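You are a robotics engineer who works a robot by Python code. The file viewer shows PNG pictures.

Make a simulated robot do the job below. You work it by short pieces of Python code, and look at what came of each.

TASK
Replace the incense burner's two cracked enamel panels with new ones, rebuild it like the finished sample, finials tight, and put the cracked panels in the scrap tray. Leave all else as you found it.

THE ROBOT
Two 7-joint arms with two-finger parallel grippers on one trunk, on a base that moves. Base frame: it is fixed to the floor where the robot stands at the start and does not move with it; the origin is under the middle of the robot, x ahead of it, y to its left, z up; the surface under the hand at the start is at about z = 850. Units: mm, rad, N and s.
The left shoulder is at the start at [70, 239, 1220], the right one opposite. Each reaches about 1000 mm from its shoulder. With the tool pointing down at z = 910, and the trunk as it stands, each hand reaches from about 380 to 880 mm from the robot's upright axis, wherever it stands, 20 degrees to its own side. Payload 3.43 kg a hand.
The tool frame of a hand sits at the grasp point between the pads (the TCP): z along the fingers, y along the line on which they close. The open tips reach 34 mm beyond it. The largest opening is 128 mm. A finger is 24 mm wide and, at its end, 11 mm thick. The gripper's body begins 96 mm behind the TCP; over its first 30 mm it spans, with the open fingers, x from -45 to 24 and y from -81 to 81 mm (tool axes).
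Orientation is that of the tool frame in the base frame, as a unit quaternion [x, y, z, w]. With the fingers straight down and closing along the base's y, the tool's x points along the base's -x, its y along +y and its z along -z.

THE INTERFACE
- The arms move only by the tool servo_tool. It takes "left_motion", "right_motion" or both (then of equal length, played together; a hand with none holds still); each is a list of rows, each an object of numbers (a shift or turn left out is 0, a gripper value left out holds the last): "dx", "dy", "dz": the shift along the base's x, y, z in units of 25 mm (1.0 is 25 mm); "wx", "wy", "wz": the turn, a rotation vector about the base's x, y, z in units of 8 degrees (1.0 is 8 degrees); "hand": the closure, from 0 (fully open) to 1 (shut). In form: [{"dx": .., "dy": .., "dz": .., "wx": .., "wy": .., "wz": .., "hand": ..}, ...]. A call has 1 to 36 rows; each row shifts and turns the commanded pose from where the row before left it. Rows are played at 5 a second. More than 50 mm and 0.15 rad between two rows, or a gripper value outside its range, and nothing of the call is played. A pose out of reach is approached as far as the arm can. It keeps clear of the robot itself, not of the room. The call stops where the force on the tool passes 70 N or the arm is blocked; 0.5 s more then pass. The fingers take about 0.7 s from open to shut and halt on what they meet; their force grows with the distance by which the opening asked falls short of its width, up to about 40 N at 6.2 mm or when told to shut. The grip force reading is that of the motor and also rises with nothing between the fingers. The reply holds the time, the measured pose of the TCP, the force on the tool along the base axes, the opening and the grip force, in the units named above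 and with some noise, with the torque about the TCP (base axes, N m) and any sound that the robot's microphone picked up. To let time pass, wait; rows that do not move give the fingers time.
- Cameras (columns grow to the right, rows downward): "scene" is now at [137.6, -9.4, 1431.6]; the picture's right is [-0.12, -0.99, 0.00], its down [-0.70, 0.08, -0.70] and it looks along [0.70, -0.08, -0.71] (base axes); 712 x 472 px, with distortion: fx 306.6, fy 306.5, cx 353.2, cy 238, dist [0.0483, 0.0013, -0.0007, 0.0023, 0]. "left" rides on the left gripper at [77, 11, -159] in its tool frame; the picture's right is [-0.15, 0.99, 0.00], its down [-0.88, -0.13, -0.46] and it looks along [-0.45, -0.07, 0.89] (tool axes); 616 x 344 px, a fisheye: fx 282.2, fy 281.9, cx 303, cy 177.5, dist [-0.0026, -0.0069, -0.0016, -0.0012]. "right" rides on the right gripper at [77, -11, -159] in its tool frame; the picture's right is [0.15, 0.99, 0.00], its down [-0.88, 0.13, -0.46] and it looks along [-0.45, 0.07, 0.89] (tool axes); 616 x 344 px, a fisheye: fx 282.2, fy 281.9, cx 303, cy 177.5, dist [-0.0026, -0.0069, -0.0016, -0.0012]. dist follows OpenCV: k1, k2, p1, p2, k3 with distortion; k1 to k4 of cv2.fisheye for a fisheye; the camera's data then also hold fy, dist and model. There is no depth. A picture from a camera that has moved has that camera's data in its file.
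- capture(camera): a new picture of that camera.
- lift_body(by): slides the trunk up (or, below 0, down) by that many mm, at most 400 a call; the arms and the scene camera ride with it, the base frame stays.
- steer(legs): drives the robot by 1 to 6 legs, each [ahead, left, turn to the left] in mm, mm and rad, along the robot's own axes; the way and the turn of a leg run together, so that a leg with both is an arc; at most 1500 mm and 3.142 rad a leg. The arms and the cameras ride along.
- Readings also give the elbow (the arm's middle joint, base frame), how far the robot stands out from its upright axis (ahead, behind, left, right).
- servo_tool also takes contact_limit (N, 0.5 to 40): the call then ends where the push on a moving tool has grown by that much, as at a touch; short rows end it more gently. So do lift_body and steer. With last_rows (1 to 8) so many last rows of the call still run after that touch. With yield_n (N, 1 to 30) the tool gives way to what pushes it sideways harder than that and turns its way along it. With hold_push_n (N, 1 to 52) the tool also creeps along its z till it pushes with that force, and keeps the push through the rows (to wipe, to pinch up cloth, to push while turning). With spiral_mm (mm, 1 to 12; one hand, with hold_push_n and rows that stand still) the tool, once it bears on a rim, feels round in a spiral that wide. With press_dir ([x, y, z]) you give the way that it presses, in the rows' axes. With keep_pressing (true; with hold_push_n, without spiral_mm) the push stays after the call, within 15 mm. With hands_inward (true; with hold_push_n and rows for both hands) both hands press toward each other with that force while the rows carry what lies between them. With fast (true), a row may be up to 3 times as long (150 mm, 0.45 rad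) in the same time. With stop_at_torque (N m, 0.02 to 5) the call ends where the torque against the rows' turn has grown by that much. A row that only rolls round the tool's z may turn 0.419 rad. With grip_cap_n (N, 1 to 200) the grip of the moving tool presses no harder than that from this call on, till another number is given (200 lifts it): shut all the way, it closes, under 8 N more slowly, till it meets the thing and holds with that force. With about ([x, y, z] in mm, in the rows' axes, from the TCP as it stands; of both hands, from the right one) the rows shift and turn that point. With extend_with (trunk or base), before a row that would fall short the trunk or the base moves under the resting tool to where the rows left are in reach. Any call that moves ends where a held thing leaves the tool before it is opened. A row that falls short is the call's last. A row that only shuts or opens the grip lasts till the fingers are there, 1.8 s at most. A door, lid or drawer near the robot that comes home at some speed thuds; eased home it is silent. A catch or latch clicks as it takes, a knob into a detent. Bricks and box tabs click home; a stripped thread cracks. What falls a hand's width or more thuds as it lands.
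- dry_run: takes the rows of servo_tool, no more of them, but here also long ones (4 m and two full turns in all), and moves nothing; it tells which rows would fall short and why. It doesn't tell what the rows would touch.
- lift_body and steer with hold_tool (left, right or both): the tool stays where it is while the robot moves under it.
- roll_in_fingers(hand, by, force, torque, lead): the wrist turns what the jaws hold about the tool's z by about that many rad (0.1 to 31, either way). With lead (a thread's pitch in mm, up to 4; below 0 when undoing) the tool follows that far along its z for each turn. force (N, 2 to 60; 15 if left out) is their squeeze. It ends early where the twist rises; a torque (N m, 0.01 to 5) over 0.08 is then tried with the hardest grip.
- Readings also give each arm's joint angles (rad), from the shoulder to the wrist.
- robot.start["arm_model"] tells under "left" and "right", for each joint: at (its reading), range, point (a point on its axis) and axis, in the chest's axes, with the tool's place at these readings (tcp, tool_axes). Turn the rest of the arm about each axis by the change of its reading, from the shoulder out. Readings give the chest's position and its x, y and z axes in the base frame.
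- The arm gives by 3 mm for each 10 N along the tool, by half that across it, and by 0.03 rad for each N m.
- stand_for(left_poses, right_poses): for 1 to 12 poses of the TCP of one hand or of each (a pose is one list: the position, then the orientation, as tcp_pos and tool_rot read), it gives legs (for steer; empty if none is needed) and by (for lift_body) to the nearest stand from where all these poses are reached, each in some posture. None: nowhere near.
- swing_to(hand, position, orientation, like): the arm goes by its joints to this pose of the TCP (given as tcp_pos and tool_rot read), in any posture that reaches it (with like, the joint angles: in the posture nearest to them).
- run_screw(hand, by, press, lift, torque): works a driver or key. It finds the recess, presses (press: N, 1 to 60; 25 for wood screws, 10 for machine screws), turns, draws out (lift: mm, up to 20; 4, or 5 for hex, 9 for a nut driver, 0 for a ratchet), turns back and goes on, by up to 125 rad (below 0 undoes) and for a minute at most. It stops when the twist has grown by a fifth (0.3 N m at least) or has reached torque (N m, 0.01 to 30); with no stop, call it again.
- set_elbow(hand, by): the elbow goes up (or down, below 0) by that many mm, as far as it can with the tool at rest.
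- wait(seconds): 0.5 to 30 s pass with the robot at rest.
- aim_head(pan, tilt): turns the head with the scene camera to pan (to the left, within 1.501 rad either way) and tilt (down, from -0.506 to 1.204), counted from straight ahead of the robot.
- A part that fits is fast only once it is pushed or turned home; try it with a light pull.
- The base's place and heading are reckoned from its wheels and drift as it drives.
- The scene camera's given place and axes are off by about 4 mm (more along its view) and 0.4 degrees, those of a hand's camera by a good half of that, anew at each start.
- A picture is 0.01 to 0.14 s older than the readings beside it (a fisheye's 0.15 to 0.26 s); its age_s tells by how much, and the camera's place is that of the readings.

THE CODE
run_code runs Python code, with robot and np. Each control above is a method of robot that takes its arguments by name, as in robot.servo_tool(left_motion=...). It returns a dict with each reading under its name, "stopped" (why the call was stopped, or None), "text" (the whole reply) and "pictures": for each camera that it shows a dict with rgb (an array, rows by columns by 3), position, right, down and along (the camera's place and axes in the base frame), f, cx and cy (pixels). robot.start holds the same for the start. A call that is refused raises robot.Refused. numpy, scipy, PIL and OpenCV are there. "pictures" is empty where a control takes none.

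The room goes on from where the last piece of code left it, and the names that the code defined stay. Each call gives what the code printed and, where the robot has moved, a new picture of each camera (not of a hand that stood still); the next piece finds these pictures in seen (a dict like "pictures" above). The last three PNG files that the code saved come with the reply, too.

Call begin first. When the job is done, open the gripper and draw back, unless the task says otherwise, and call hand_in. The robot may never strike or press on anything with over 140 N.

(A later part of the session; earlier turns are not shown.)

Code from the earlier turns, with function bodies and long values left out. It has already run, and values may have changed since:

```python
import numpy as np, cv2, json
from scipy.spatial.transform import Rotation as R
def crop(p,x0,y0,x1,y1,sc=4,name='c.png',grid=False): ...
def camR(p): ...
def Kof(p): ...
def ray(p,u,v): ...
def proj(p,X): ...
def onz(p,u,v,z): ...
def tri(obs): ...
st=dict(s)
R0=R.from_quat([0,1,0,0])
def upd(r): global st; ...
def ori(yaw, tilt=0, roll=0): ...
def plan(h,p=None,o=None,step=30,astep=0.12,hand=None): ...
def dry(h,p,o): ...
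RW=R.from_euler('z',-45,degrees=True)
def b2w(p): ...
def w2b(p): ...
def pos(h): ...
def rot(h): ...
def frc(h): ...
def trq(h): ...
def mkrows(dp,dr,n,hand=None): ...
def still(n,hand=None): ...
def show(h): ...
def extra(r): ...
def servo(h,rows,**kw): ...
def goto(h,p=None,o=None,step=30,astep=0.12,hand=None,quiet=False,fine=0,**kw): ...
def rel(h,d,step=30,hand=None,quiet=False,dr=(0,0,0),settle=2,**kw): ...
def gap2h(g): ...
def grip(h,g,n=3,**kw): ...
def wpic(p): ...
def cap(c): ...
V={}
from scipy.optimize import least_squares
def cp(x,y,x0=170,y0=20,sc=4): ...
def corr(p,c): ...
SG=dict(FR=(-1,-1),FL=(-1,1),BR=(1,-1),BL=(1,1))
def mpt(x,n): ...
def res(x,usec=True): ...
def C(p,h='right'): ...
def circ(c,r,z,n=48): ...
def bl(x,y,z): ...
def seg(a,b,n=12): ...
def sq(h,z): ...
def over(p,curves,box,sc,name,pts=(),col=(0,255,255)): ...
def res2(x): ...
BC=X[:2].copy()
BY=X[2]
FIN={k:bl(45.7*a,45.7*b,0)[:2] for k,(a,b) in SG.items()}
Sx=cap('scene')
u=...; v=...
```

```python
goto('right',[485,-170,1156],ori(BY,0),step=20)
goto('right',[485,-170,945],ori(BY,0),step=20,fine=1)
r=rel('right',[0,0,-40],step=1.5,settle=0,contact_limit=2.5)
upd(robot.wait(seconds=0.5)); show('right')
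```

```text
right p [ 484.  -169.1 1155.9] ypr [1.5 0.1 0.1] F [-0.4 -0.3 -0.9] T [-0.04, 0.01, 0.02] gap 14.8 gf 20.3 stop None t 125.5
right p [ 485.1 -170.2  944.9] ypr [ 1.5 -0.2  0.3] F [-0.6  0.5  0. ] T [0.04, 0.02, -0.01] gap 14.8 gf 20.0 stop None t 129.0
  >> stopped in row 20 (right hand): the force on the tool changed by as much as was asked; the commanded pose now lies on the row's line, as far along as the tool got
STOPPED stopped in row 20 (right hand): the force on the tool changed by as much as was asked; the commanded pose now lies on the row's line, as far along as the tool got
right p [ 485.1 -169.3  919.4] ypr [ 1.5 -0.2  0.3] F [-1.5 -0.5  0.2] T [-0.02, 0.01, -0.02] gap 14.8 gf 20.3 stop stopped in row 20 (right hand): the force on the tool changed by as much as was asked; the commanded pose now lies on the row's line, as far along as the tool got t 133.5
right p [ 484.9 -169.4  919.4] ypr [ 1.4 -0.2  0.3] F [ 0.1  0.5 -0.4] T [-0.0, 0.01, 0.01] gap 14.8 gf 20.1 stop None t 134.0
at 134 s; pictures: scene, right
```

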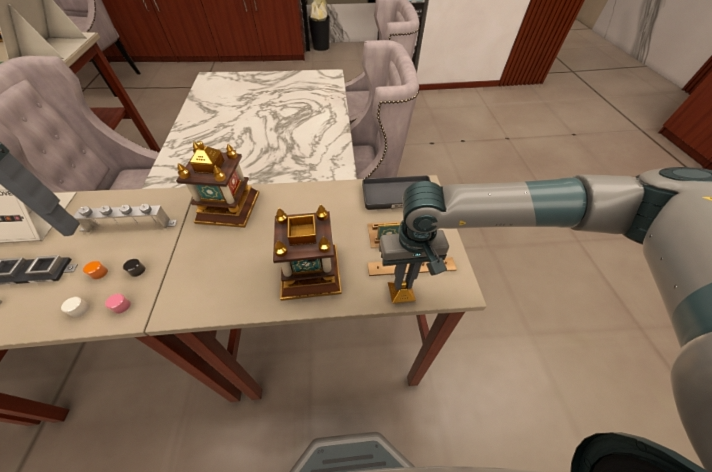

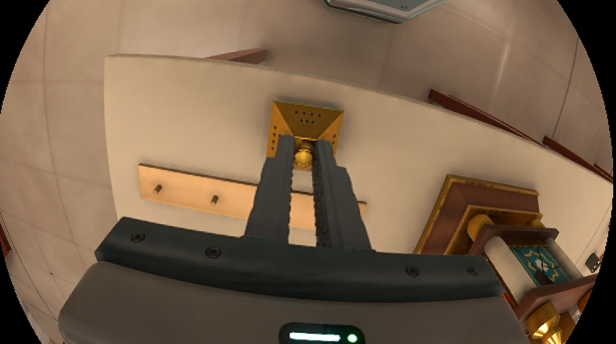

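```python
def servo(h,rows,**kw):
    r=None
    for i in range(0,len(rows),36):
        r=upd(robot.servo_tool(**{h+'_motion':rows[i:i+36]},**kw)); extra(r)
        if r['stopped']: break
    return r
def show(h):
    e=(rot(h)*R0.inv()).as_euler('ZYX',degrees=True)
    print(h[0],'p',pos(h),'ypr',e,'F',frc(h),'T',np.round(trq(h),2).tolist(),'gap',st[h+'_finger_gap'],'gf',st[h+'_gripper_force'],'STOP' if st.get('stopped') else '','t',st['t'])
def wait(t=0.5,h=None):
    r=upd(robot.wait(seconds=t)); extra(r)
    if h: show(h); print('   meanF',RW.inv().apply(st[h+'_mean force']))
LIDP=(pos('right').copy(),rot('right'))
grip('right',40)
rel('right',[0,0,50],step=15)
wait(); V['lid']=cap('right')
goto('right',[485,-170,1130],ori(BY,0))
goto('right',[600,56,1110],ori(BY,0),hand=0,fine=1); wait(); V['c1']=cap('right')
crop(V['c1'],220,0,400,170,6,'a.png')
goto('right',[470,56,1090],ori(BY,25),fine=1); wait(); V['c2']=cap('right')
crop(V['c2'],220,70,400,240,6,'b.png')
```

```text
r p [ 484.8 -169.4  919.7] ypr [ 1.5 -0.1  0.3] F [0.4 0.1 0.4] T [0.04, 0.01, 0.01] gap 39.6 gf 0.1  t 135.0
r p [ 486.3 -168.9  968.8] ypr [ 1.5 -0.3  0.2] F [-0.3 -0.1  0.4] T [-0.03, -0.03, -0.01] gap 39.6 gf 0.1  t 136.4
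r p [ 484.7 -170.  1130.2] ypr [ 1.5  0.3 -0.1] F [ 0.6 -0.5 -0.3] T [-0.02, -0.01, -0.03] gap 39.6 gf 0.0  t 138.8
r p [ 599.1   56.2 1108.2] ypr [ 1.5 -0.1 -0.1] F [ 0.7 -0.3  0.4] T [0.01, 0.0, 0.0] gap 127.6 gf 0.0  t 142.1
r p [ 468.7   55.6 1090.9] ypr [  1.8 -24.8  -0.2] F [-0.1 -0.3 -0.2] T [-0.05, -0.02, 0.0] gap 127.6 gf 0.0  t 145.1
at 146 s; pictures: scene, right, a.png, b.png
```

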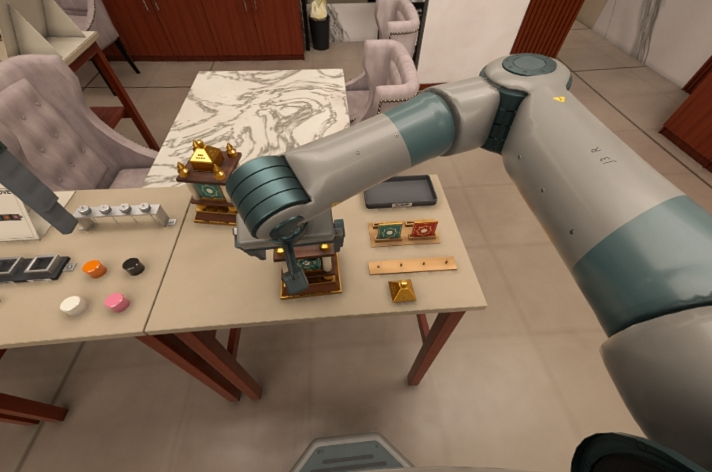

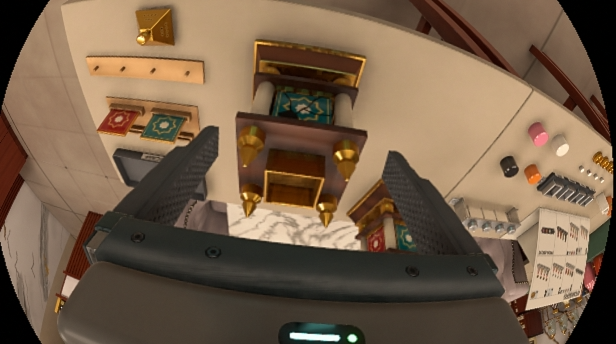

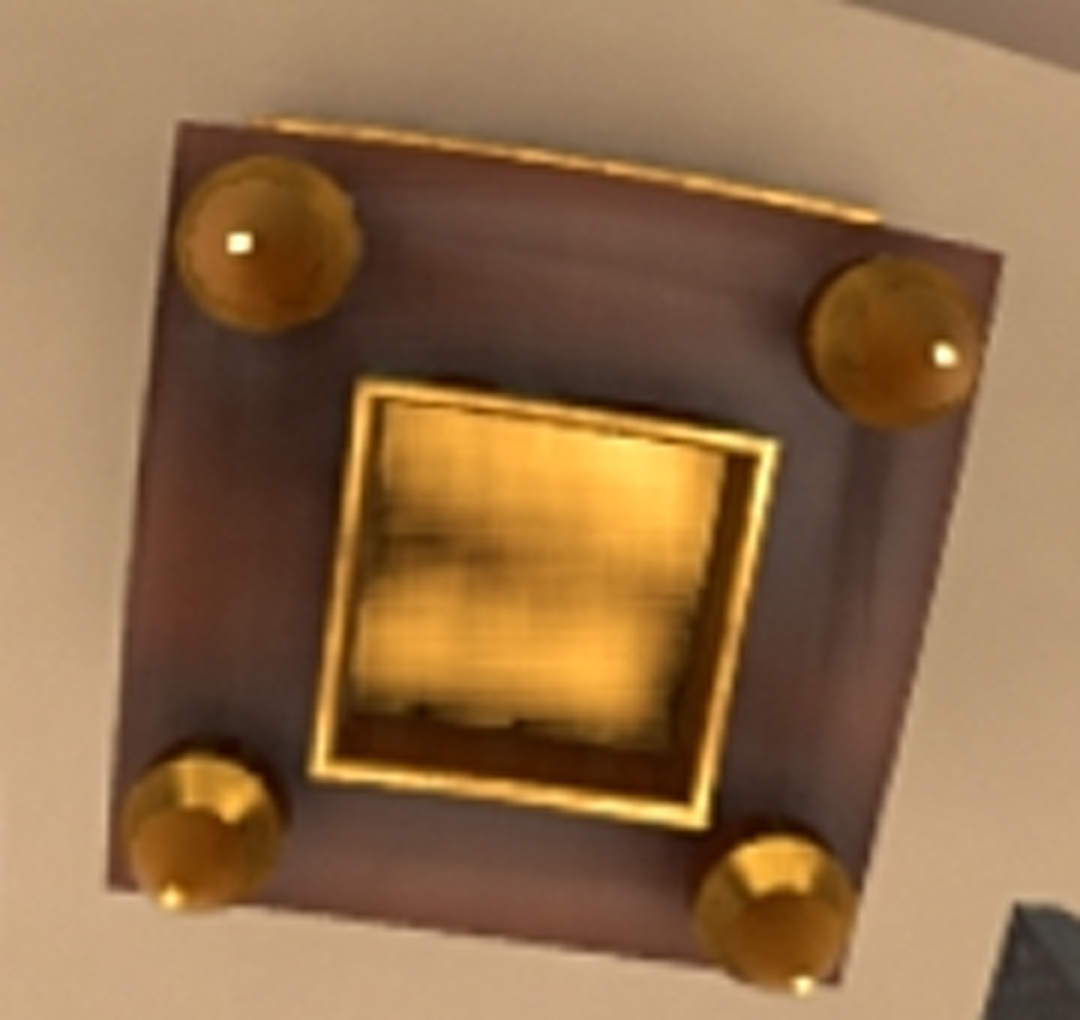

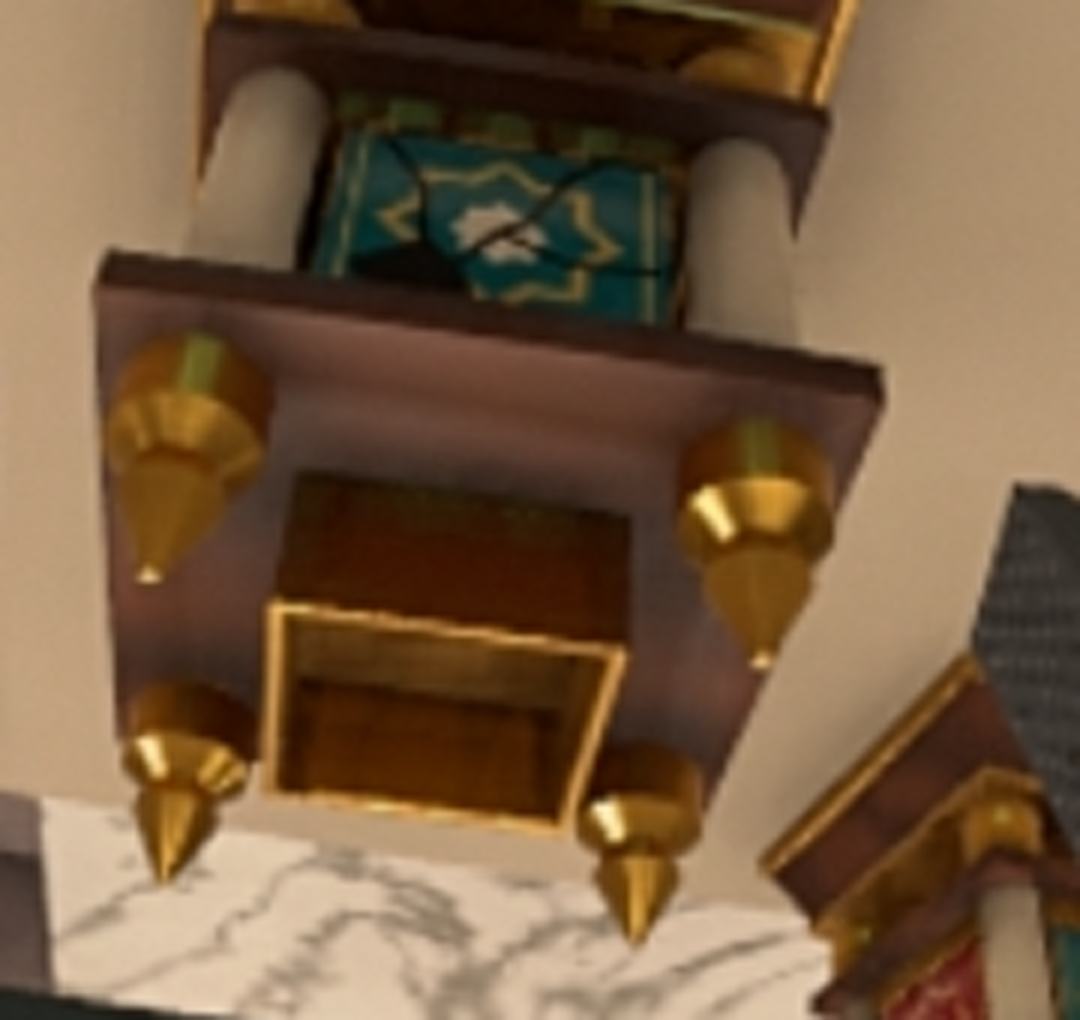

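```python
goto('right',[BC[0],BC[1],1110],ori(BY,0),hand=gap2h(74),fine=1)
goto('right',[BC[0],BC[1],1047],ori(BY,0),step=10,fine=2,contact_limit=5)
grip('right',0,n=6,grip_cap_n=20); wait(1,'right')
CUP0=(pos('right').copy(),rot('right'))
V['c3']=cap('right')
r=rel('right',[0,0,6],step=0.6,contact_limit=3.5)
wait(1,'right'); V['c4']=cap('right')
crop(V['c3'],200,30,410,230,5,'a.png');crop(V['c4'],200,30,410,230,5,'b.png')
```

```text
r p [ 567.    53.9 1109.4] ypr [ 1.7 -0.5 -0. ] F [-1.   0.3 -0.1] T [-0.0, 0.03, -0.02] gap 73.4 gf 0.1  t 148.2
r p [ 570.6   54.6 1046.2] ypr [1.2 0.1 0.2] F [1.  0.3 0.4] T [0.01, 0.04, 0.03] gap 73.4 gf 0.1  t 153.1
r p [ 570.1   54.4 1047.3] ypr [1.2 0.1 0.3] F [0.1 3.3 0.5] T [0.05, -0.04, 0.0] gap 57.4 gf 19.8  t 155.3
r p [ 570.1   54.4 1047.3] ypr [1.2 0.1 0.3] F [-0.4  2.6  0.2] T [0.07, -0.03, -0.02] gap 57.4 gf 19.4  t 156.3
   meanF [-0.3  2.7 -0.2]
r p [ 571.5   54.6 1050.8] ypr [1.2 0.2 0.5] F [-0.1  4.6 -2.7] T [0.16, 0.02, 0.0] gap 57.4 gf 20.0  t 158.9
r p [ 571.6   54.7 1050.9] ypr [1.2 0.2 0.4] F [-0.   3.5 -3.1] T [0.17, 0.01, 0.01] gap 57.4 gf 19.0  t 159.9
   meanF [-0.2  3.1 -2.2]
at 160 s; pictures: scene, right, a.png, b.png
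```

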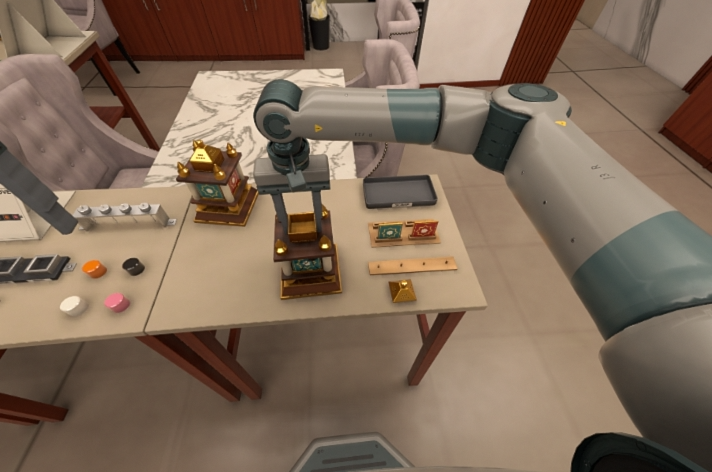

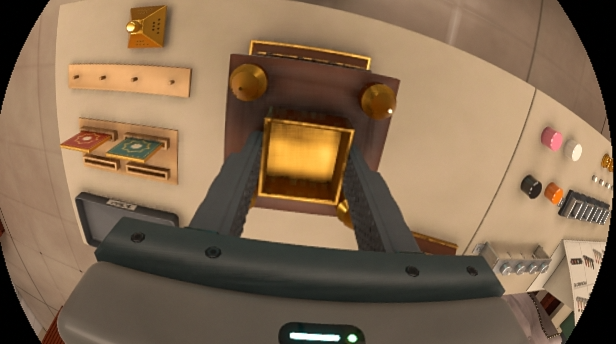

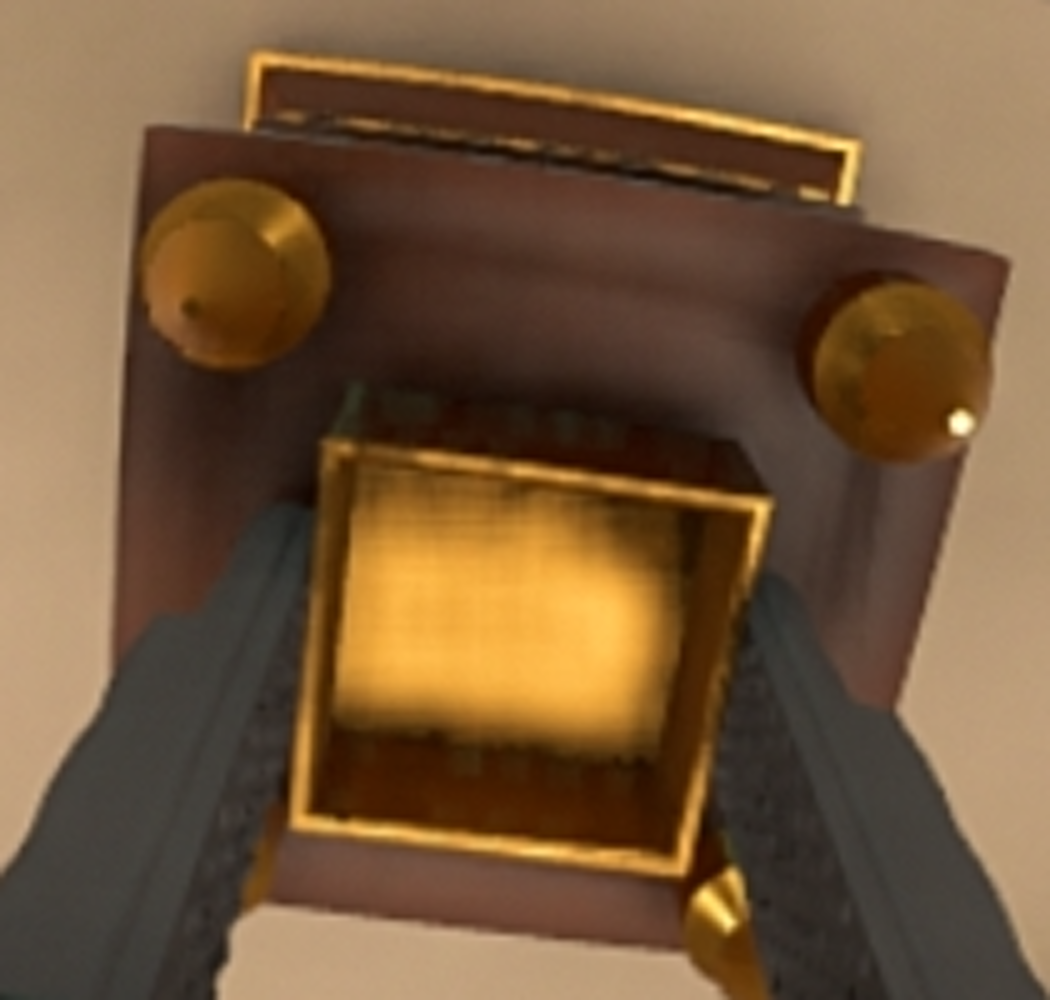

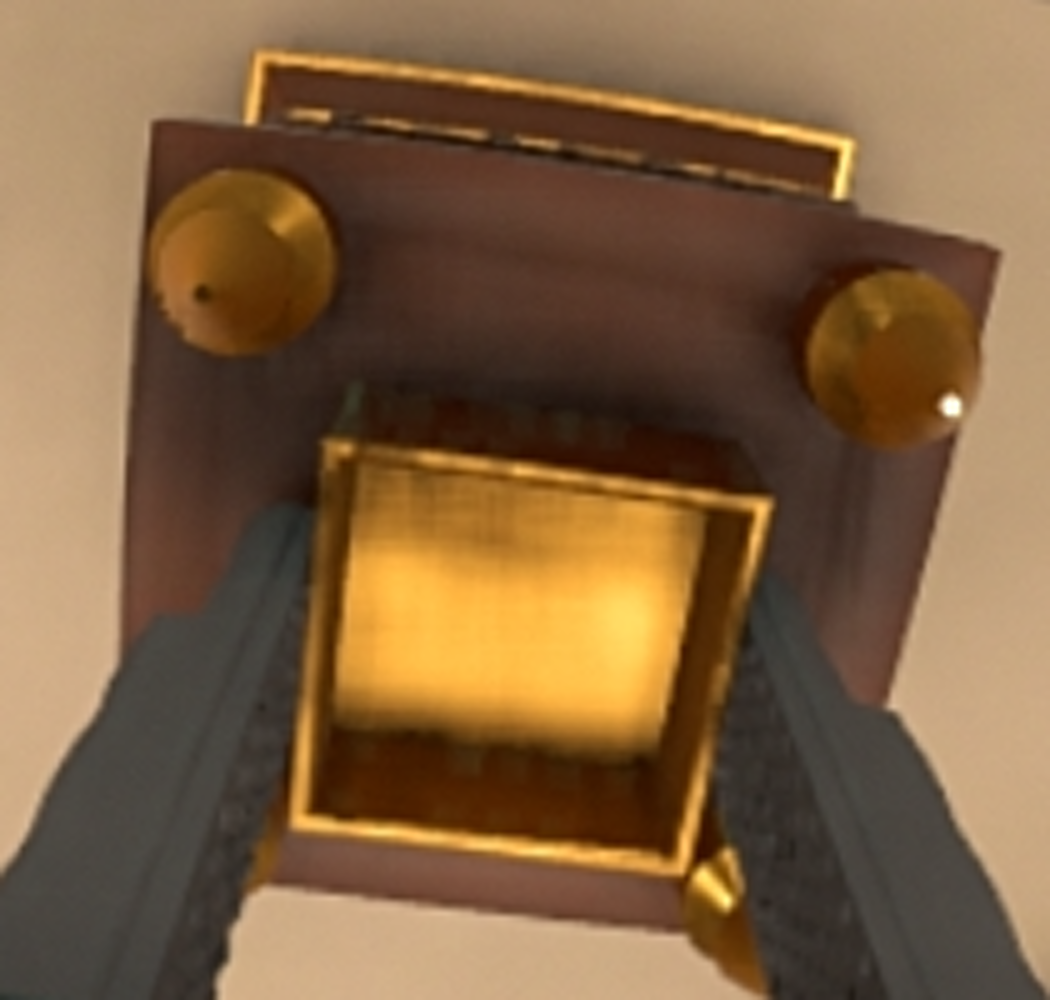

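```python
rel('right',[-0.5,1.0,0]); wait(0.5,'right')
r=rel('right',[0,0,14],step=1,contact_limit=4); wait(0.5,'right')
if not st['stopped'] and abs(frc('right')[2])<4:
    r=rel('right',[0,0,55],step=4,contact_limit=4); wait(0.5,'right')
V['c5']=cap('right')
crop(V['c5'],200,30,410,230,5,'a.png')
crop(cap('scene'),250,160,360,305,7,'b.png')
```

```text
r p [ 571.6   54.7 1050.9] ypr [1.2 0.2 0.4] F [-0.   3.4 -1.8] T [0.16, 0.0, -0.02] gap 57.4 gf 19.9  t 160.6
r p [ 571.4   54.7 1051. ] ypr [1.2 0.2 0.4] F [ 0.6  3.2 -2.6] T [0.14, 0.0, 0.02] gap 57.4 gf 20.2  t 161.1
   meanF [-0.1  2.7 -2.8]
r p [ 568.9   54.7 1066.6] ypr [1.2 0.  0.1] F [-0.5  0.6 -2. ] T [-0.01, 0.02, -0.02] gap 57.4 gf 19.4  t 164.5
r p [ 568.9   54.6 1066.6] ypr [1.2 0.  0.1] F [ 0.6 -0.1 -1.5] T [0.01, 0.0, 0.0] gap 57.4 gf 19.4  t 165.0
   meanF [-0.2  0.  -1.2]
r p [ 570.1   54.1 1121.2] ypr [1.2 0.  0.1] F [-1.2  0.2 -1.8] T [0.01, 0.0, 0.01] gap 57.4 gf 19.3  t 168.5
r p [ 570.3   54.2 1121.3] ypr [1.2 0.  0.1] F [ 1.  -0.6 -0.4] T [0.04, 0.0, -0.02] gap 57.4 gf 20.3  t 169.0
   meanF [-0.3  0.1 -1. ]
at 169 s; pictures: scene, right, a.png, b.png
```

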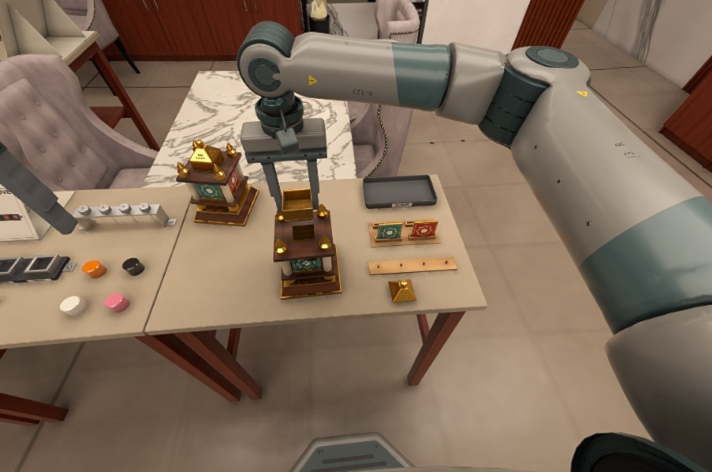

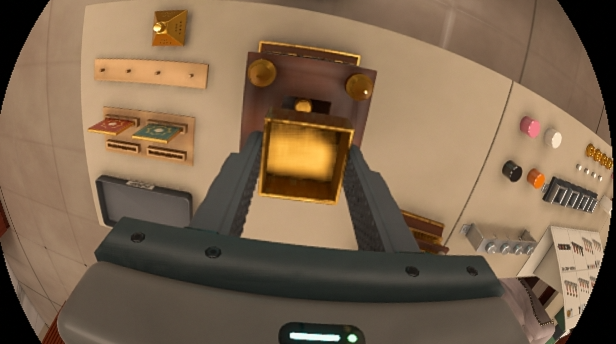

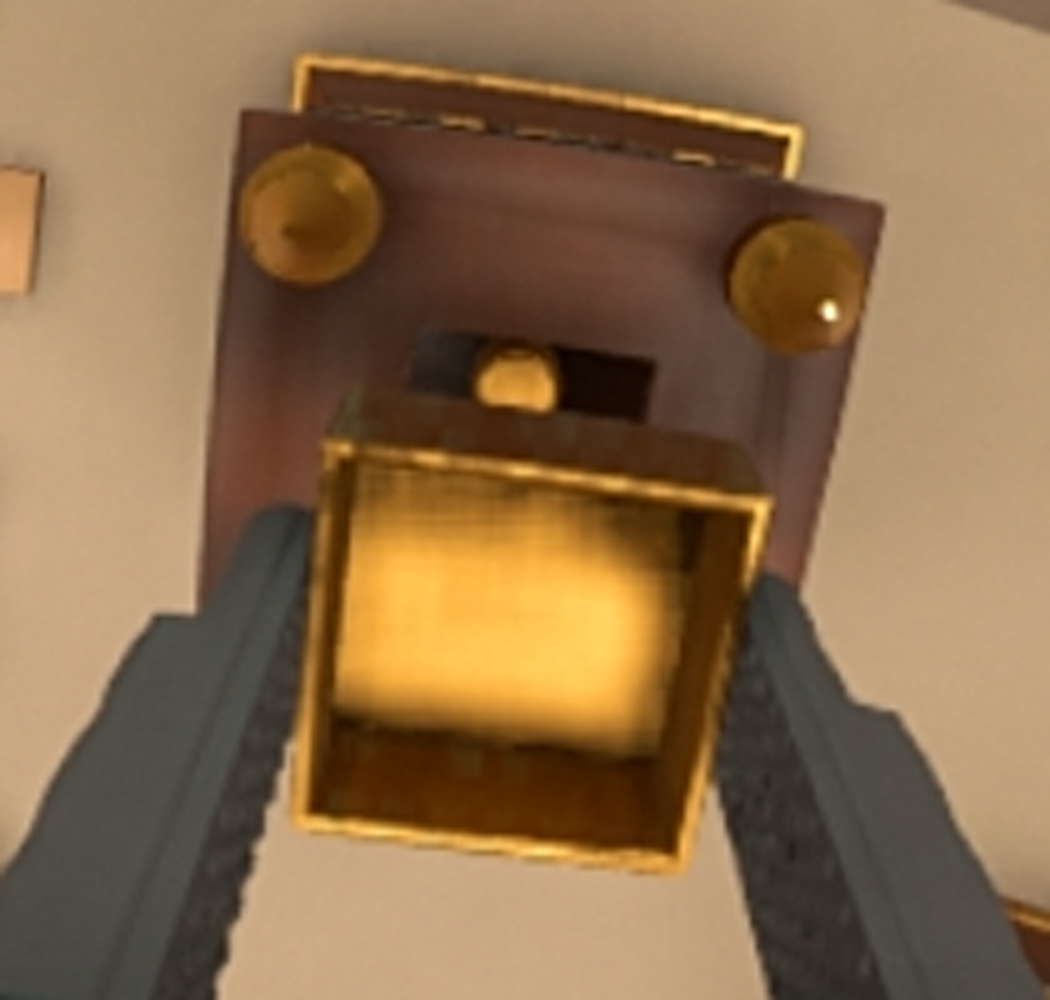

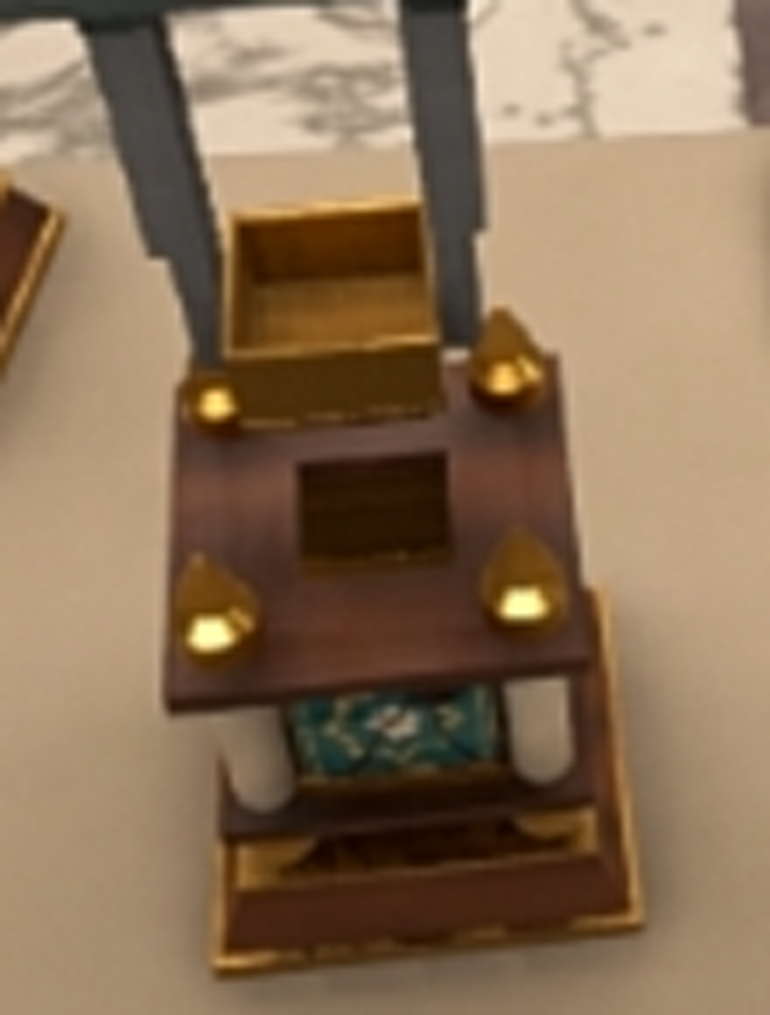

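```python
goto('right',[485,-270,1121],ori(BY,0),step=20)
goto('right',[483,-272,925],ori(BY,0),step=20,fine=1)
r=rel('right',[0,0,-40],step=1.5,settle=0,contact_limit=2.5)
wait(0.5,'right')
```

```text
r p [ 483.8 -271.4 1120.3] ypr [ 1.7 -0.3  0.1] F [-0.4 -0.1 -1.7] T [-0.01, 0.02, 0.0] gap 57.4 gf 19.7  t 173.4
r p [ 483.6 -273.3  924.2] ypr [ 1.6  0.2 -0.1] F [-0.4  0.1 -1.5] T [0.04, -0.01, -0.02] gap 57.4 gf 19.4  t 177.0
  >> stopped in row 19 (right hand): the force on the tool changed by as much as was asked; the commanded pose now lies on the row's line, as far along as the tool got
r p [ 482.9 -273.6  901.4] ypr [ 1.6  0.2 -0.1] F [ 0.6 -0.2 -1. ] T [-0.01, -0.01, -0.04] gap 57.4 gf 19.8 STOP t 181.3
r p [ 482.9 -273.4  901.4] ypr [ 1.6  0.2 -0.1] F [-0.1 -0.  -0.4] T [-0.01, 0.04, -0.03] gap 57.4 gf 19.6  t 181.8
   meanF [ 0.2 -0.7 -0.3]
at 182 s; pictures: scene, right
```

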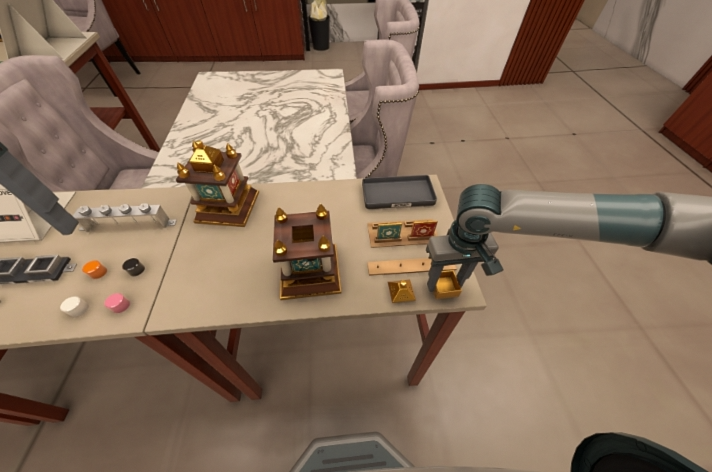

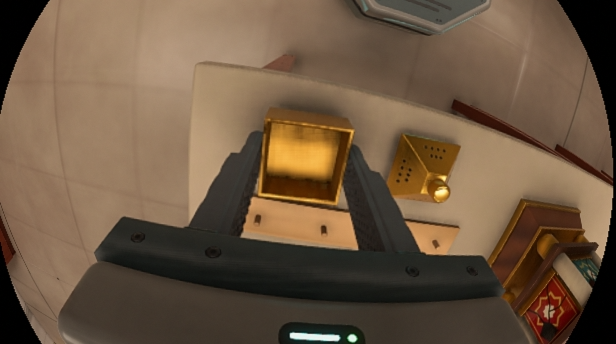

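```python
CUPP=(pos('right').copy(),rot('right'))
grip('right',76)
rel('right',[0,0,55],step=15)
goto('right',[483,-272,1110],ori(BY,0))
goto('right',[600,56,1110],ori(BY,0),hand=0,fine=1); wait(); V['c6']=cap('right')
cur=[sq(63.5,1005.2),sq(22,1005.2)]
for k,c in FIN.items(): cur+=[circ(c,13,1020)]
over(C(V['c6']),cur,(220,0,400,170),6,'a.png',pts=[np.r_[c,1048.3] for c in FIN.values()])
c=FIN['FR']
goto('right',[c[0],c[1],1095],ori(-45,0),hand=gap2h(40),fine=1)
goto('right',[c[0],c[1],1042],ori(-45,0),step=10,fine=2,contact_limit=5)
wait(0.5,'right'); V['f1']=cap('right')
crop(V['f1'],230,80,390,245,6,'b.png')
print(st['right_joint angles'])
```

```text
r p [ 482.8 -273.9  901.6] ypr [ 1.6  0.2 -0.1] F [ 0.5 -0.1  0.1] T [0.02, 0.02, -0.03] gap 75.6 gf 0.0  t 182.8
r p [ 483.3 -273.   955. ] ypr [ 1.6  0.2 -0.1] F [ 0.2 -0.4  0.3] T [0.0, -0.03, 0.01] gap 75.6 gf 0.0  t 184.2
r p [ 480.1 -271.1 1108.9] ypr [ 1.6 -0.  -0.1] F [ 0.5 -0.2 -0.3] T [-0.03, -0.01, -0.02] gap 75.6 gf 0.1  t 186.0
r p [ 598.8   56.1 1110.3] ypr [ 1.6 -0.3  0.2] F [-0.7 -0.1  0.2] T [0.02, -0.01, -0.01] gap 128.1 gf 0.0  t 189.9
r p [ 524.     9.6 1094.5] ypr [-45.2  -0.2   0. ] F [-1.3  0.1  0.3] T [-0.01, 0.01, 0.01] gap 40.0 gf 0.0  t 194.2
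r p [ 526.4   10.4 1041.7] ypr [-45.    0.1   0.2] F [ 0.1  0.  -0.3] T [-0.01, 0.02, 0.0] gap 40.0 gf 0.0  t 198.6
r p [ 526.3   10.5 1041.7] ypr [-45.    0.1   0.2] F [-0.5  0.9 -0.5] T [-0.01, -0.01, -0.02] gap 40.0 gf 0.1  t 199.1
   meanF [ 0.4  0.2 -0.4]
[1.405, 0.271, -1.478, 1.838, -1.719, 1.651, -0.813]
at 199 s; pictures: scene, right, a.png, b.png
```

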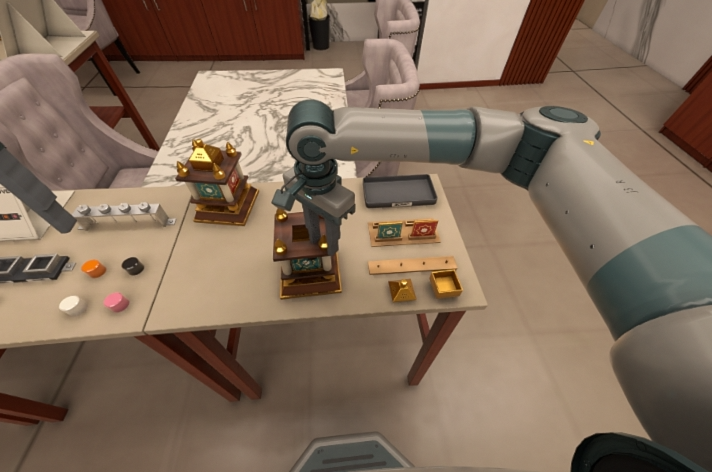

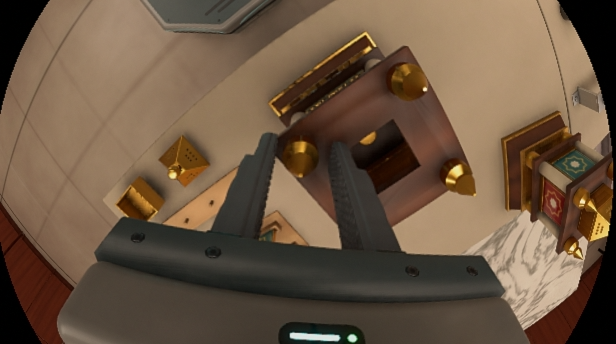

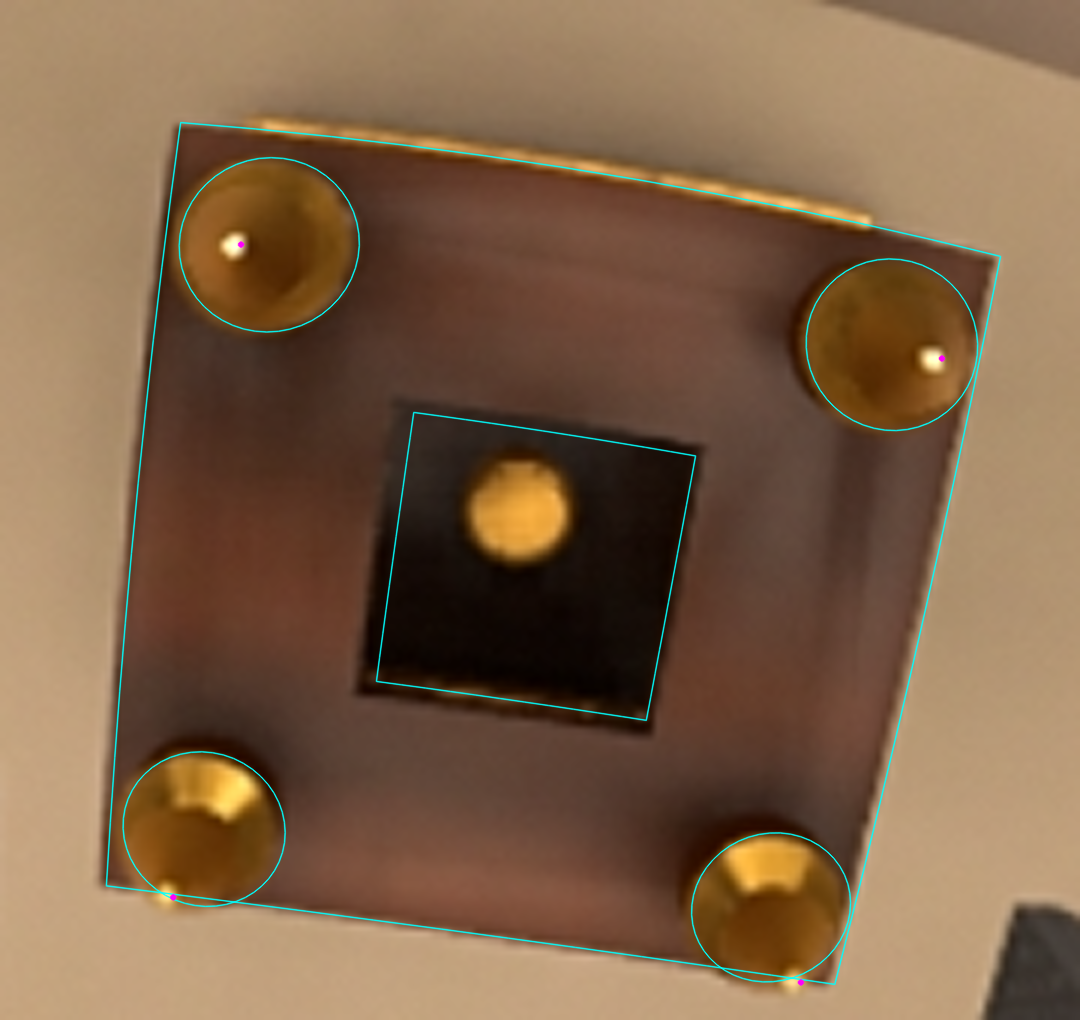

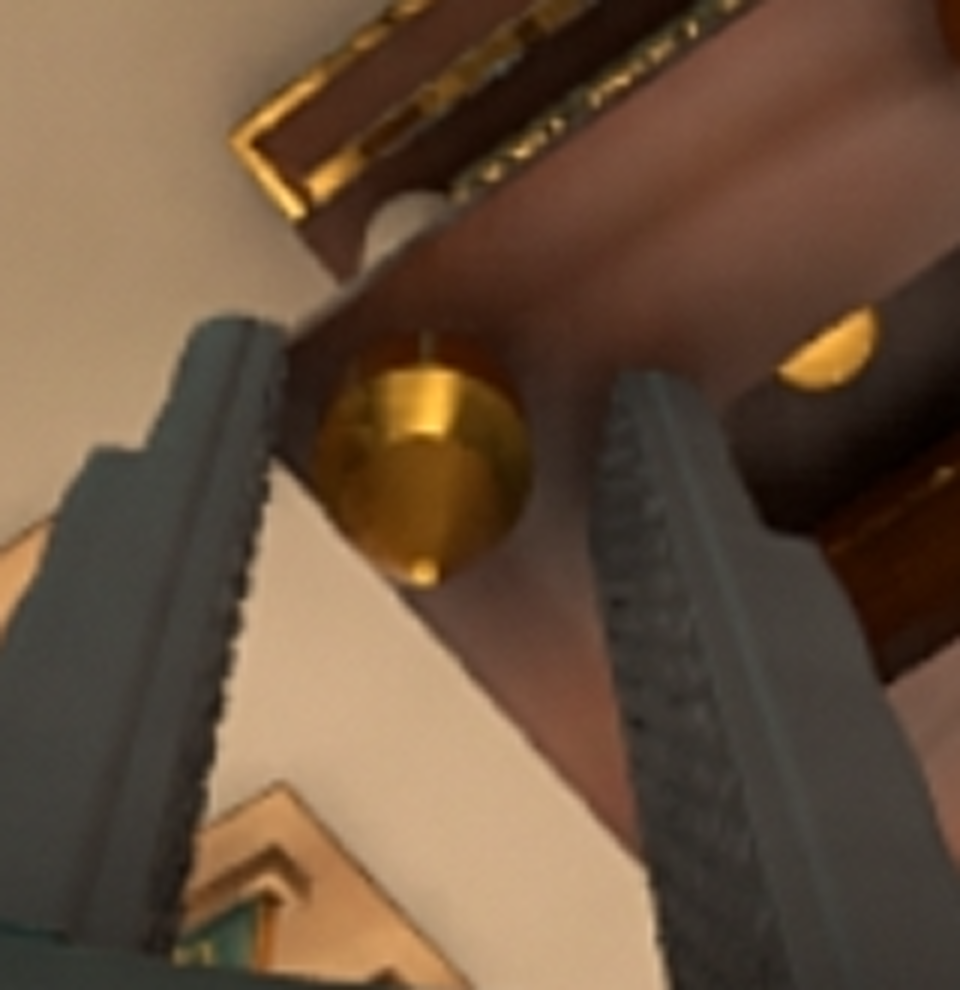

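```python
rel('right',[0,0,55],step=15)
np.set_printoptions(precision=2)
p0=pos('right').copy(); cum=np.zeros(3)
def t(d,n=1,settle=2):
    global cum
    servo('right',mkrows(d,[0,0,0],n)+still(settle)); cum=cum+d
    print(d,'cum',cum,'meas',pos('right')-p0,'chest',b2w(st['chest position']),st['t'])
for d in [[0,0,0],[0,0,0],[.5,0,0],[.5,0,0],[.5,0,0],[.5,0,0],[.5,0,0],[0,0,0],[-.5,0,0],[-.5,0,0],[-.5,0,0],[-.5,0,0],[-.5,0,0],[0,1,0],[0,1,0],[0,1,0],[0,-1,0],[0,-1,0],[0,-1,0],[0,0,-2],[0,0,-2],[0,0,4]]: t(np.array(d,float))
t(np.zeros(3),1,10)
```

```text
r p [ 525.3    8.4 1097.2] ypr [-44.8   0.2   0.5] F [-0.1 -1.3 -0.1] T [0.0, 0.0, 0.0] gap 40.0 gf 0.1  t 200.4
[0. 0. 0.] cum [0. 0. 0.] meas [ 0.07 -0.07  0.1 ] chest [   0.92    0.78 1321.6 ] 201.0
[0. 0. 0.] cum [0. 0. 0.] meas [ 0.07 -0.07  0.  ] chest [   0.92    0.78 1321.6 ] 201.7
[0.5 0.  0. ] cum [0.5 0.  0. ] meas [0.85 2.97 1.3 ] chest [   0.92    0.78 1321.6 ] 202.4
[0.5 0.  0. ] cum [1. 0. 0.] meas [ 2.9   2.19 -0.2 ] chest [   0.92    0.78 1321.6 ] 203.1
[0.5 0.  0. ] cum [1.5 0.  0. ] meas [3.75 2.47 0.  ] chest [   0.92    0.78 1321.6 ] 203.8
[0.5 0.  0. ] cum [2. 0. 0.] meas [3.82 2.69 0.2 ] chest [   0.92    0.78 1321.6 ] 204.7
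[0.5 0.  0. ] cum [2.5 0.  0. ] meas [4.03 2.9  0.3 ] chest [   0.92    0.78 1321.6 ] 205.4
[0. 0. 0.] cum [2.5 0.  0. ] meas [3.96 2.83 0.3 ] chest [   0.92    0.78 1321.6 ] 206.1
[-0.5  0.   0. ] cum [2. 0. 0.] meas [3.96 2.83 0.3 ] chest [   0.92    0.78 1321.6 ] 206.8
[-0.5  0.   0. ] cum [1.5 0.  0. ] meas [3.96 2.83 0.3 ] chest [   0.92    0.78 1321.6 ] 207.5
[-0.5  0.   0. ] cum [1. 0. 0.] meas [1.91 2.33 0.5 ] chest [   0.92    0.78 1321.6 ] 208.2
[-0.5  0.   0. ] cum [0.5 0.  0. ] meas [1.84 2.4  0.4 ] chest [   0.92    0.78 1321.6 ] 208.9
[-0.5  0.   0. ] cum [0. 0. 0.] meas [ 1.34  2.33 -0.7 ] chest [   0.92    0.78 1321.6 ] 209.7
[0. 1. 0.] cum [0. 1. 0.] meas [ 2.12  2.55 -0.5 ] chest [   0.85    0.85 1321.6 ] 210.4
[0. 1. 0.] cum [0. 2. 0.] meas [ 1.63  5.16 -0.2 ] chest [   0.92    0.92 1321.6 ] 211.1
[0. 1. 0.] cum [0. 3. 0.] meas [ 0.92  6.43 -0.4 ] chest [   0.85    0.85 1321.6 ] 211.9
[ 0. -1.  0.] cum [0. 2. 0.] meas [ 1.41  3.96 -0.8 ] chest [   0.85    0.71 1321.6 ] 212.6
[ 0. -1.  0.] cum [0. 1. 0.] meas [ 0.85  5.09 -0.1 ] chest [   0.92    0.78 1321.6 ] 213.3
[ 0. -1.  0.] cum [0. 0. 0.] meas [0.85 1.84 0.8 ] chest [   0.85    0.71 1321.6 ] 214.0
[ 0.  0. -2.] cum [ 0.  0. -2.] meas [ 0.78  2.33 -2.4 ] chest [   0.92    0.78 1321.6 ] 214.9
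[ 0.  0. -2.] cum [ 0.  0. -4.] meas [ 0.99  0.71 -4.1 ] chest [   0.92    0.78 1321.6 ] 215.6
[0. 0. 4.] cum [0. 0. 0.] meas [ 0.64  3.18 -1.7 ] chest [   0.85    0.85 1321.6 ] 216.3
[0. 0. 0.] cum [0. 0. 0.] meas [ 0.78  3.18 -1.6 ] chest [   0.92    0.78 1321.6 ] 218.6
at 219 s; pictures: scene, right
```

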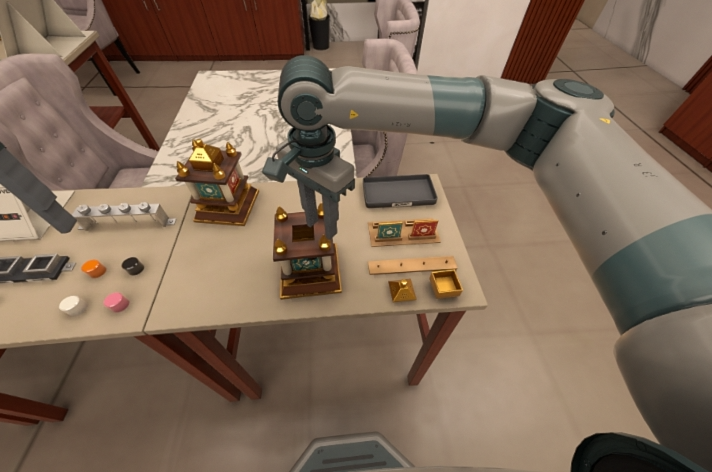

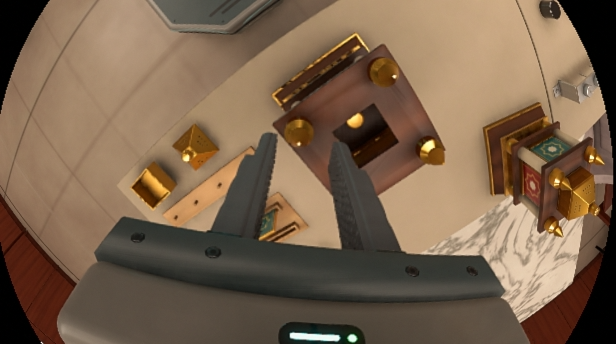

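```python
np.set_printoptions(precision=1)
CMD={'right':[p0+np.array([1.2,2.4,0])+cum,ori(-45,0)],'left':[pos('left').copy(),rot('left')]}
def cmdmove(h,dp,dr=np.zeros(3),step=30,astep=0.12,hand=None,settle=2,**kw):
    dp=np.array(dp,float); dr=np.array(dr,float)
    n=int(max(1,np.ceil(np.linalg.norm(dp)/step-1e-6),np.ceil(np.linalg.norm(dr)/astep-1e-6)))
    r=servo(h,mkrows(dp,dr,n,hand)+still(settle),**kw)
    p0_,o0=CMD[h]
    if r['stopped'] or 'out of reach' in r['text']:
        L=np.linalg.norm(dp)
        if L>1e-6: fr=np.clip((pos(h)-p0_)@dp/L**2,-0.2,1)
        elif np.linalg.norm(dr)>1e-6: fr=np.clip((rot(h)*o0.inv()).as_rotvec()@dr/(dr@dr),0,1)
        else: fr=0
    else: fr=1
    CMD[h]=[p0_+fr*dp,R.from_rotvec(fr*dr)*o0]
    return r
def resync(h,g=1.0):
    CMD[h][0]=CMD[h][0]+g*(pos(h)-CMD[h][0])
    CMD[h][1]=R.from_rotvec(g*(rot(h)*CMD[h][1].inv()).as_rotvec())*CMD[h][1]
def mv(h,p=None,o=None,tol=None,quiet=False,free=True,**kw):
    p=CMD[h][0] if p is None else np.array(p,float); o=CMD[h][1] if o is None else o
    r=cmdmove(h,p-CMD[h][0],(o*CMD[h][1].inv()).as_rotvec(),**kw)
    if not r['stopped'] and free and 'contact_limit' not in kw: resync(h,0.12)
    if tol and not r['stopped']: r=fine(h,p,o,tol) or r
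    if not quiet: show(h)
    return r
def fine(h,p,o=None,tol=0.6,n=14,ztol=1.2,atol=0.45):
    r=None
    for i in range(n):
        e=np.array(p)-pos(h); er=np.zeros(3) if o is None else (o*rot(h).inv()).as_rotvec()
        if np.linalg.norm(e[:2])<tol and abs(e[2])<ztol and np.degrees(np.linalg.norm(er))<atol: break
        off=CMD[h][0]+0.45*e-p
        if np.linalg.norm(off)>3: off*=3/np.linalg.norm(off)
        r=cmdmove(h,p+off-CMD[h][0],0.4*er)
        if r['stopped']: break
    return r
def dz(h,d,**kw):
    r=cmdmove(h,[0,0,d],**kw); show(h); return r
from scipy.ndimage import map_coordinates, gaussian_filter
def gray(p): return gaussian_filter(p['rgb'].astype(float).mean(2),0.6)
def fingermask(p,pts):
    return pts[:,1]<(213+ (pts[:,0]-110)*0.11)
def fitsq(p,h,z,x0,pol=1,rng=4,frac=0.85,sides=(0,1,2,3),n=30,G=None,verbose=True):
    G=gray(p) if G is None else G; x=np.array(x0,float)
    t=np.linspace(-frac,frac,n); loc=[];nor=[]
    for sd in sides:
        nx,ny=[(-1,0),(0,-1),(1,0),(0,1)][sd]
        loc+=[(nx*h-ny*h*a,ny*h+nx*h*a) for a in t]; nor+=[(nx,ny)]*n
    loc=np.array(loc);nor=np.array(nor,float)
    def W(x,l):
        a=np.radians(x[2]); M=np.array([[np.cos(a),-np.sin(a)],[np.sin(a),np.cos(a)]])
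        return np.c_[l@M.T+x[:2],np.full(len(l),z)]
    for it,rg in enumerate((rng,max(rng/2,2),1.5)):
        q=proj(p,W(x,loc)); tg=proj(p,W(x,loc+nor[:,::-1]*[-1,1]))-q; tg/=np.linalg.norm(tg,axis=1)[:,None]
        nn=tg[:,::-1]*[1,-1]; sgn=np.sign(((proj(p,W(x,loc+nor))-q)*nn).sum(1)); nn*=sgn[:,None]
        ss=np.arange(-rg-.5,rg+.51,0.125); P=q[:,None]+nn[:,None]*ss[None,:,None]
        I=map_coordinates(G,[P[...,1],P[...,0]],order=3,mode='nearest'); g=pol*(I[:,8:]-I[:,:-8]); k=g.argmax(1); off=ss[4:-4][k]
        ok=(g.max(1)>6)&(k>0)&(k<g.shape[1]-1)&fingermask(p,q)&(q[:,1]>3)
        E=q+nn*off[:,None]
        f=least_squares(lambda y:((proj(p,W(y,loc[ok]+nor[ok]*y[3]))-E[ok])*nn[ok]).sum(1),np.r_[x[:3],0],loss='cauchy',f_scale=0.3); x=f.x[:3]
    if verbose: print('fit',np.round(f.x,2).tolist(),'n',ok.sum(),'med',np.round(np.median(abs(f.fun)),2))
    return f.x
for k in ('r6','r7','r9','c1','c6'): print(k,end=' '); fitsq(C(V[k]),63.5,1005.2,[*BC,BY])
```

```text
r6 fit [568.23, 54.78, 1.42, 0.38] n 91 med 0.12
r7 fit [569.27, 56.22, 1.38, 0.41] n 75 med 0.13
r9 fit [568.39, 56.17, 1.36, 0.48] n 87 med 0.17
c1 fit [569.34, 54.62, 1.39, 0.32] n 116 med 0.1
c6 fit [569.37, 54.62, 1.26, 0.07] n 117 med 0.09
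at 219 s; pictures: none, as the robot has not moved
```

```python
BC=np.array([568.9,55.4]); BY=1.35
FIN={k:bl(45.7*a,45.7*b,0)[:2] for k,(a,b) in SG.items()}; print(FIN)
c=FIN['FR']
mv('right',[c[0],c[1],1060],ori(-45,0),step=15)
mv('right',[c[0],c[1],1042],ori(-45,0),step=6,tol=0.6)
wait(0.5); V['f2']=cap('right'); show('right')
over(C(V['f2']),[circ(c,13,1020),circ(pos('right'),13,1020)],(260,110,350,200),10,'a.png',pts=[np.r_[c,1048.3]])
grip('right',0,n=6,grip_cap_n=30); wait(0.5,'right')
for i in range(4):
    r=cmdmove('right',[0,0,0],[0,0,np.radians(3)],astep=0.02,stop_at_torque=0.6); show('right')
    if r['stopped']: break
wait(0.5); V['f3']=cap('right'); fitsq(C(V['f3']),63.5,1005.2,[*BC,BY],rng=8)
```

```text
{'FR': array([524.3,   8.6]), 'FL': array([522.1, 100. ]), 'BR': array([615.7,  10.8]), 'BL': array([613.5, 102.2])}
r p [ 525.2    8.7 1057.3] ypr [-44.8   0.1   0.2] F [ 1.1 -0.2 -0.3] T [-0.01, 0.01, -0.04] gap 40.0 gf 0.2  t 219.8
r p [ 524.2    8.7 1041.3] ypr [-45.2  -0.2   0. ] F [ 0.4 -0.8 -0.1] T [0.01, 0.0, 0.0] gap 40.0 gf 0.1  t 223.1
r p [ 524.1    8.8 1041.2] ypr [-45.2  -0.2   0. ] F [-0.3 -0.8 -0.4] T [-0.0, 0.03, 0.0] gap 40.0 gf 0.1  t 223.6
r p [ 524.2    9.1 1041.3] ypr [-45.   -0.1  -0.1] F [-0.5 -1.1 -0.2] T [0.04, 0.01, -0.02] gap 24.6 gf 27.5  t 225.6
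r p [ 524.2    9.1 1041.3] ypr [-45.   -0.1  -0.1] F [-0.2 -0.5  0. ] T [0.07, 0.11, -0.02] gap 24.6 gf 27.8  t 226.1
   meanF [-0.6 -0.6  0.2]
r p [ 524.2    9.1 1041.3] ypr [-42.3  -0.1  -0.1] F [-0.1 -1.6 -1. ] T [0.02, -0.12, -0.1] gap 24.6 gf 28.2  t 227.7
r p [ 524.2    8.9 1041.3] ypr [-39.3   0.    0. ] F [-0.3  2.1 -4. ] T [0.02, 0.16, -0.09] gap 24.6 gf 27.6  t 228.8
r p [ 524.2    8.9 1041.3] ypr [-36.4   0.    0. ] F [2.6 3.2 0.5] T [0.06, -0.03, -0.1] gap 24.6 gf 27.0  t 229.9
r p [ 524.2    8.8 1041.3] ypr [-33.4  -0.1   0.1] F [ 2.7  2.4 -1.2] T [0.06, 0.06, -0.11] gap 24.6 gf 27.6  t 231.2
fit [568.93, 55.8, 1.39, 0.45] n 68 med 0.09
at 232 s; pictures: scene, right, a.png
```

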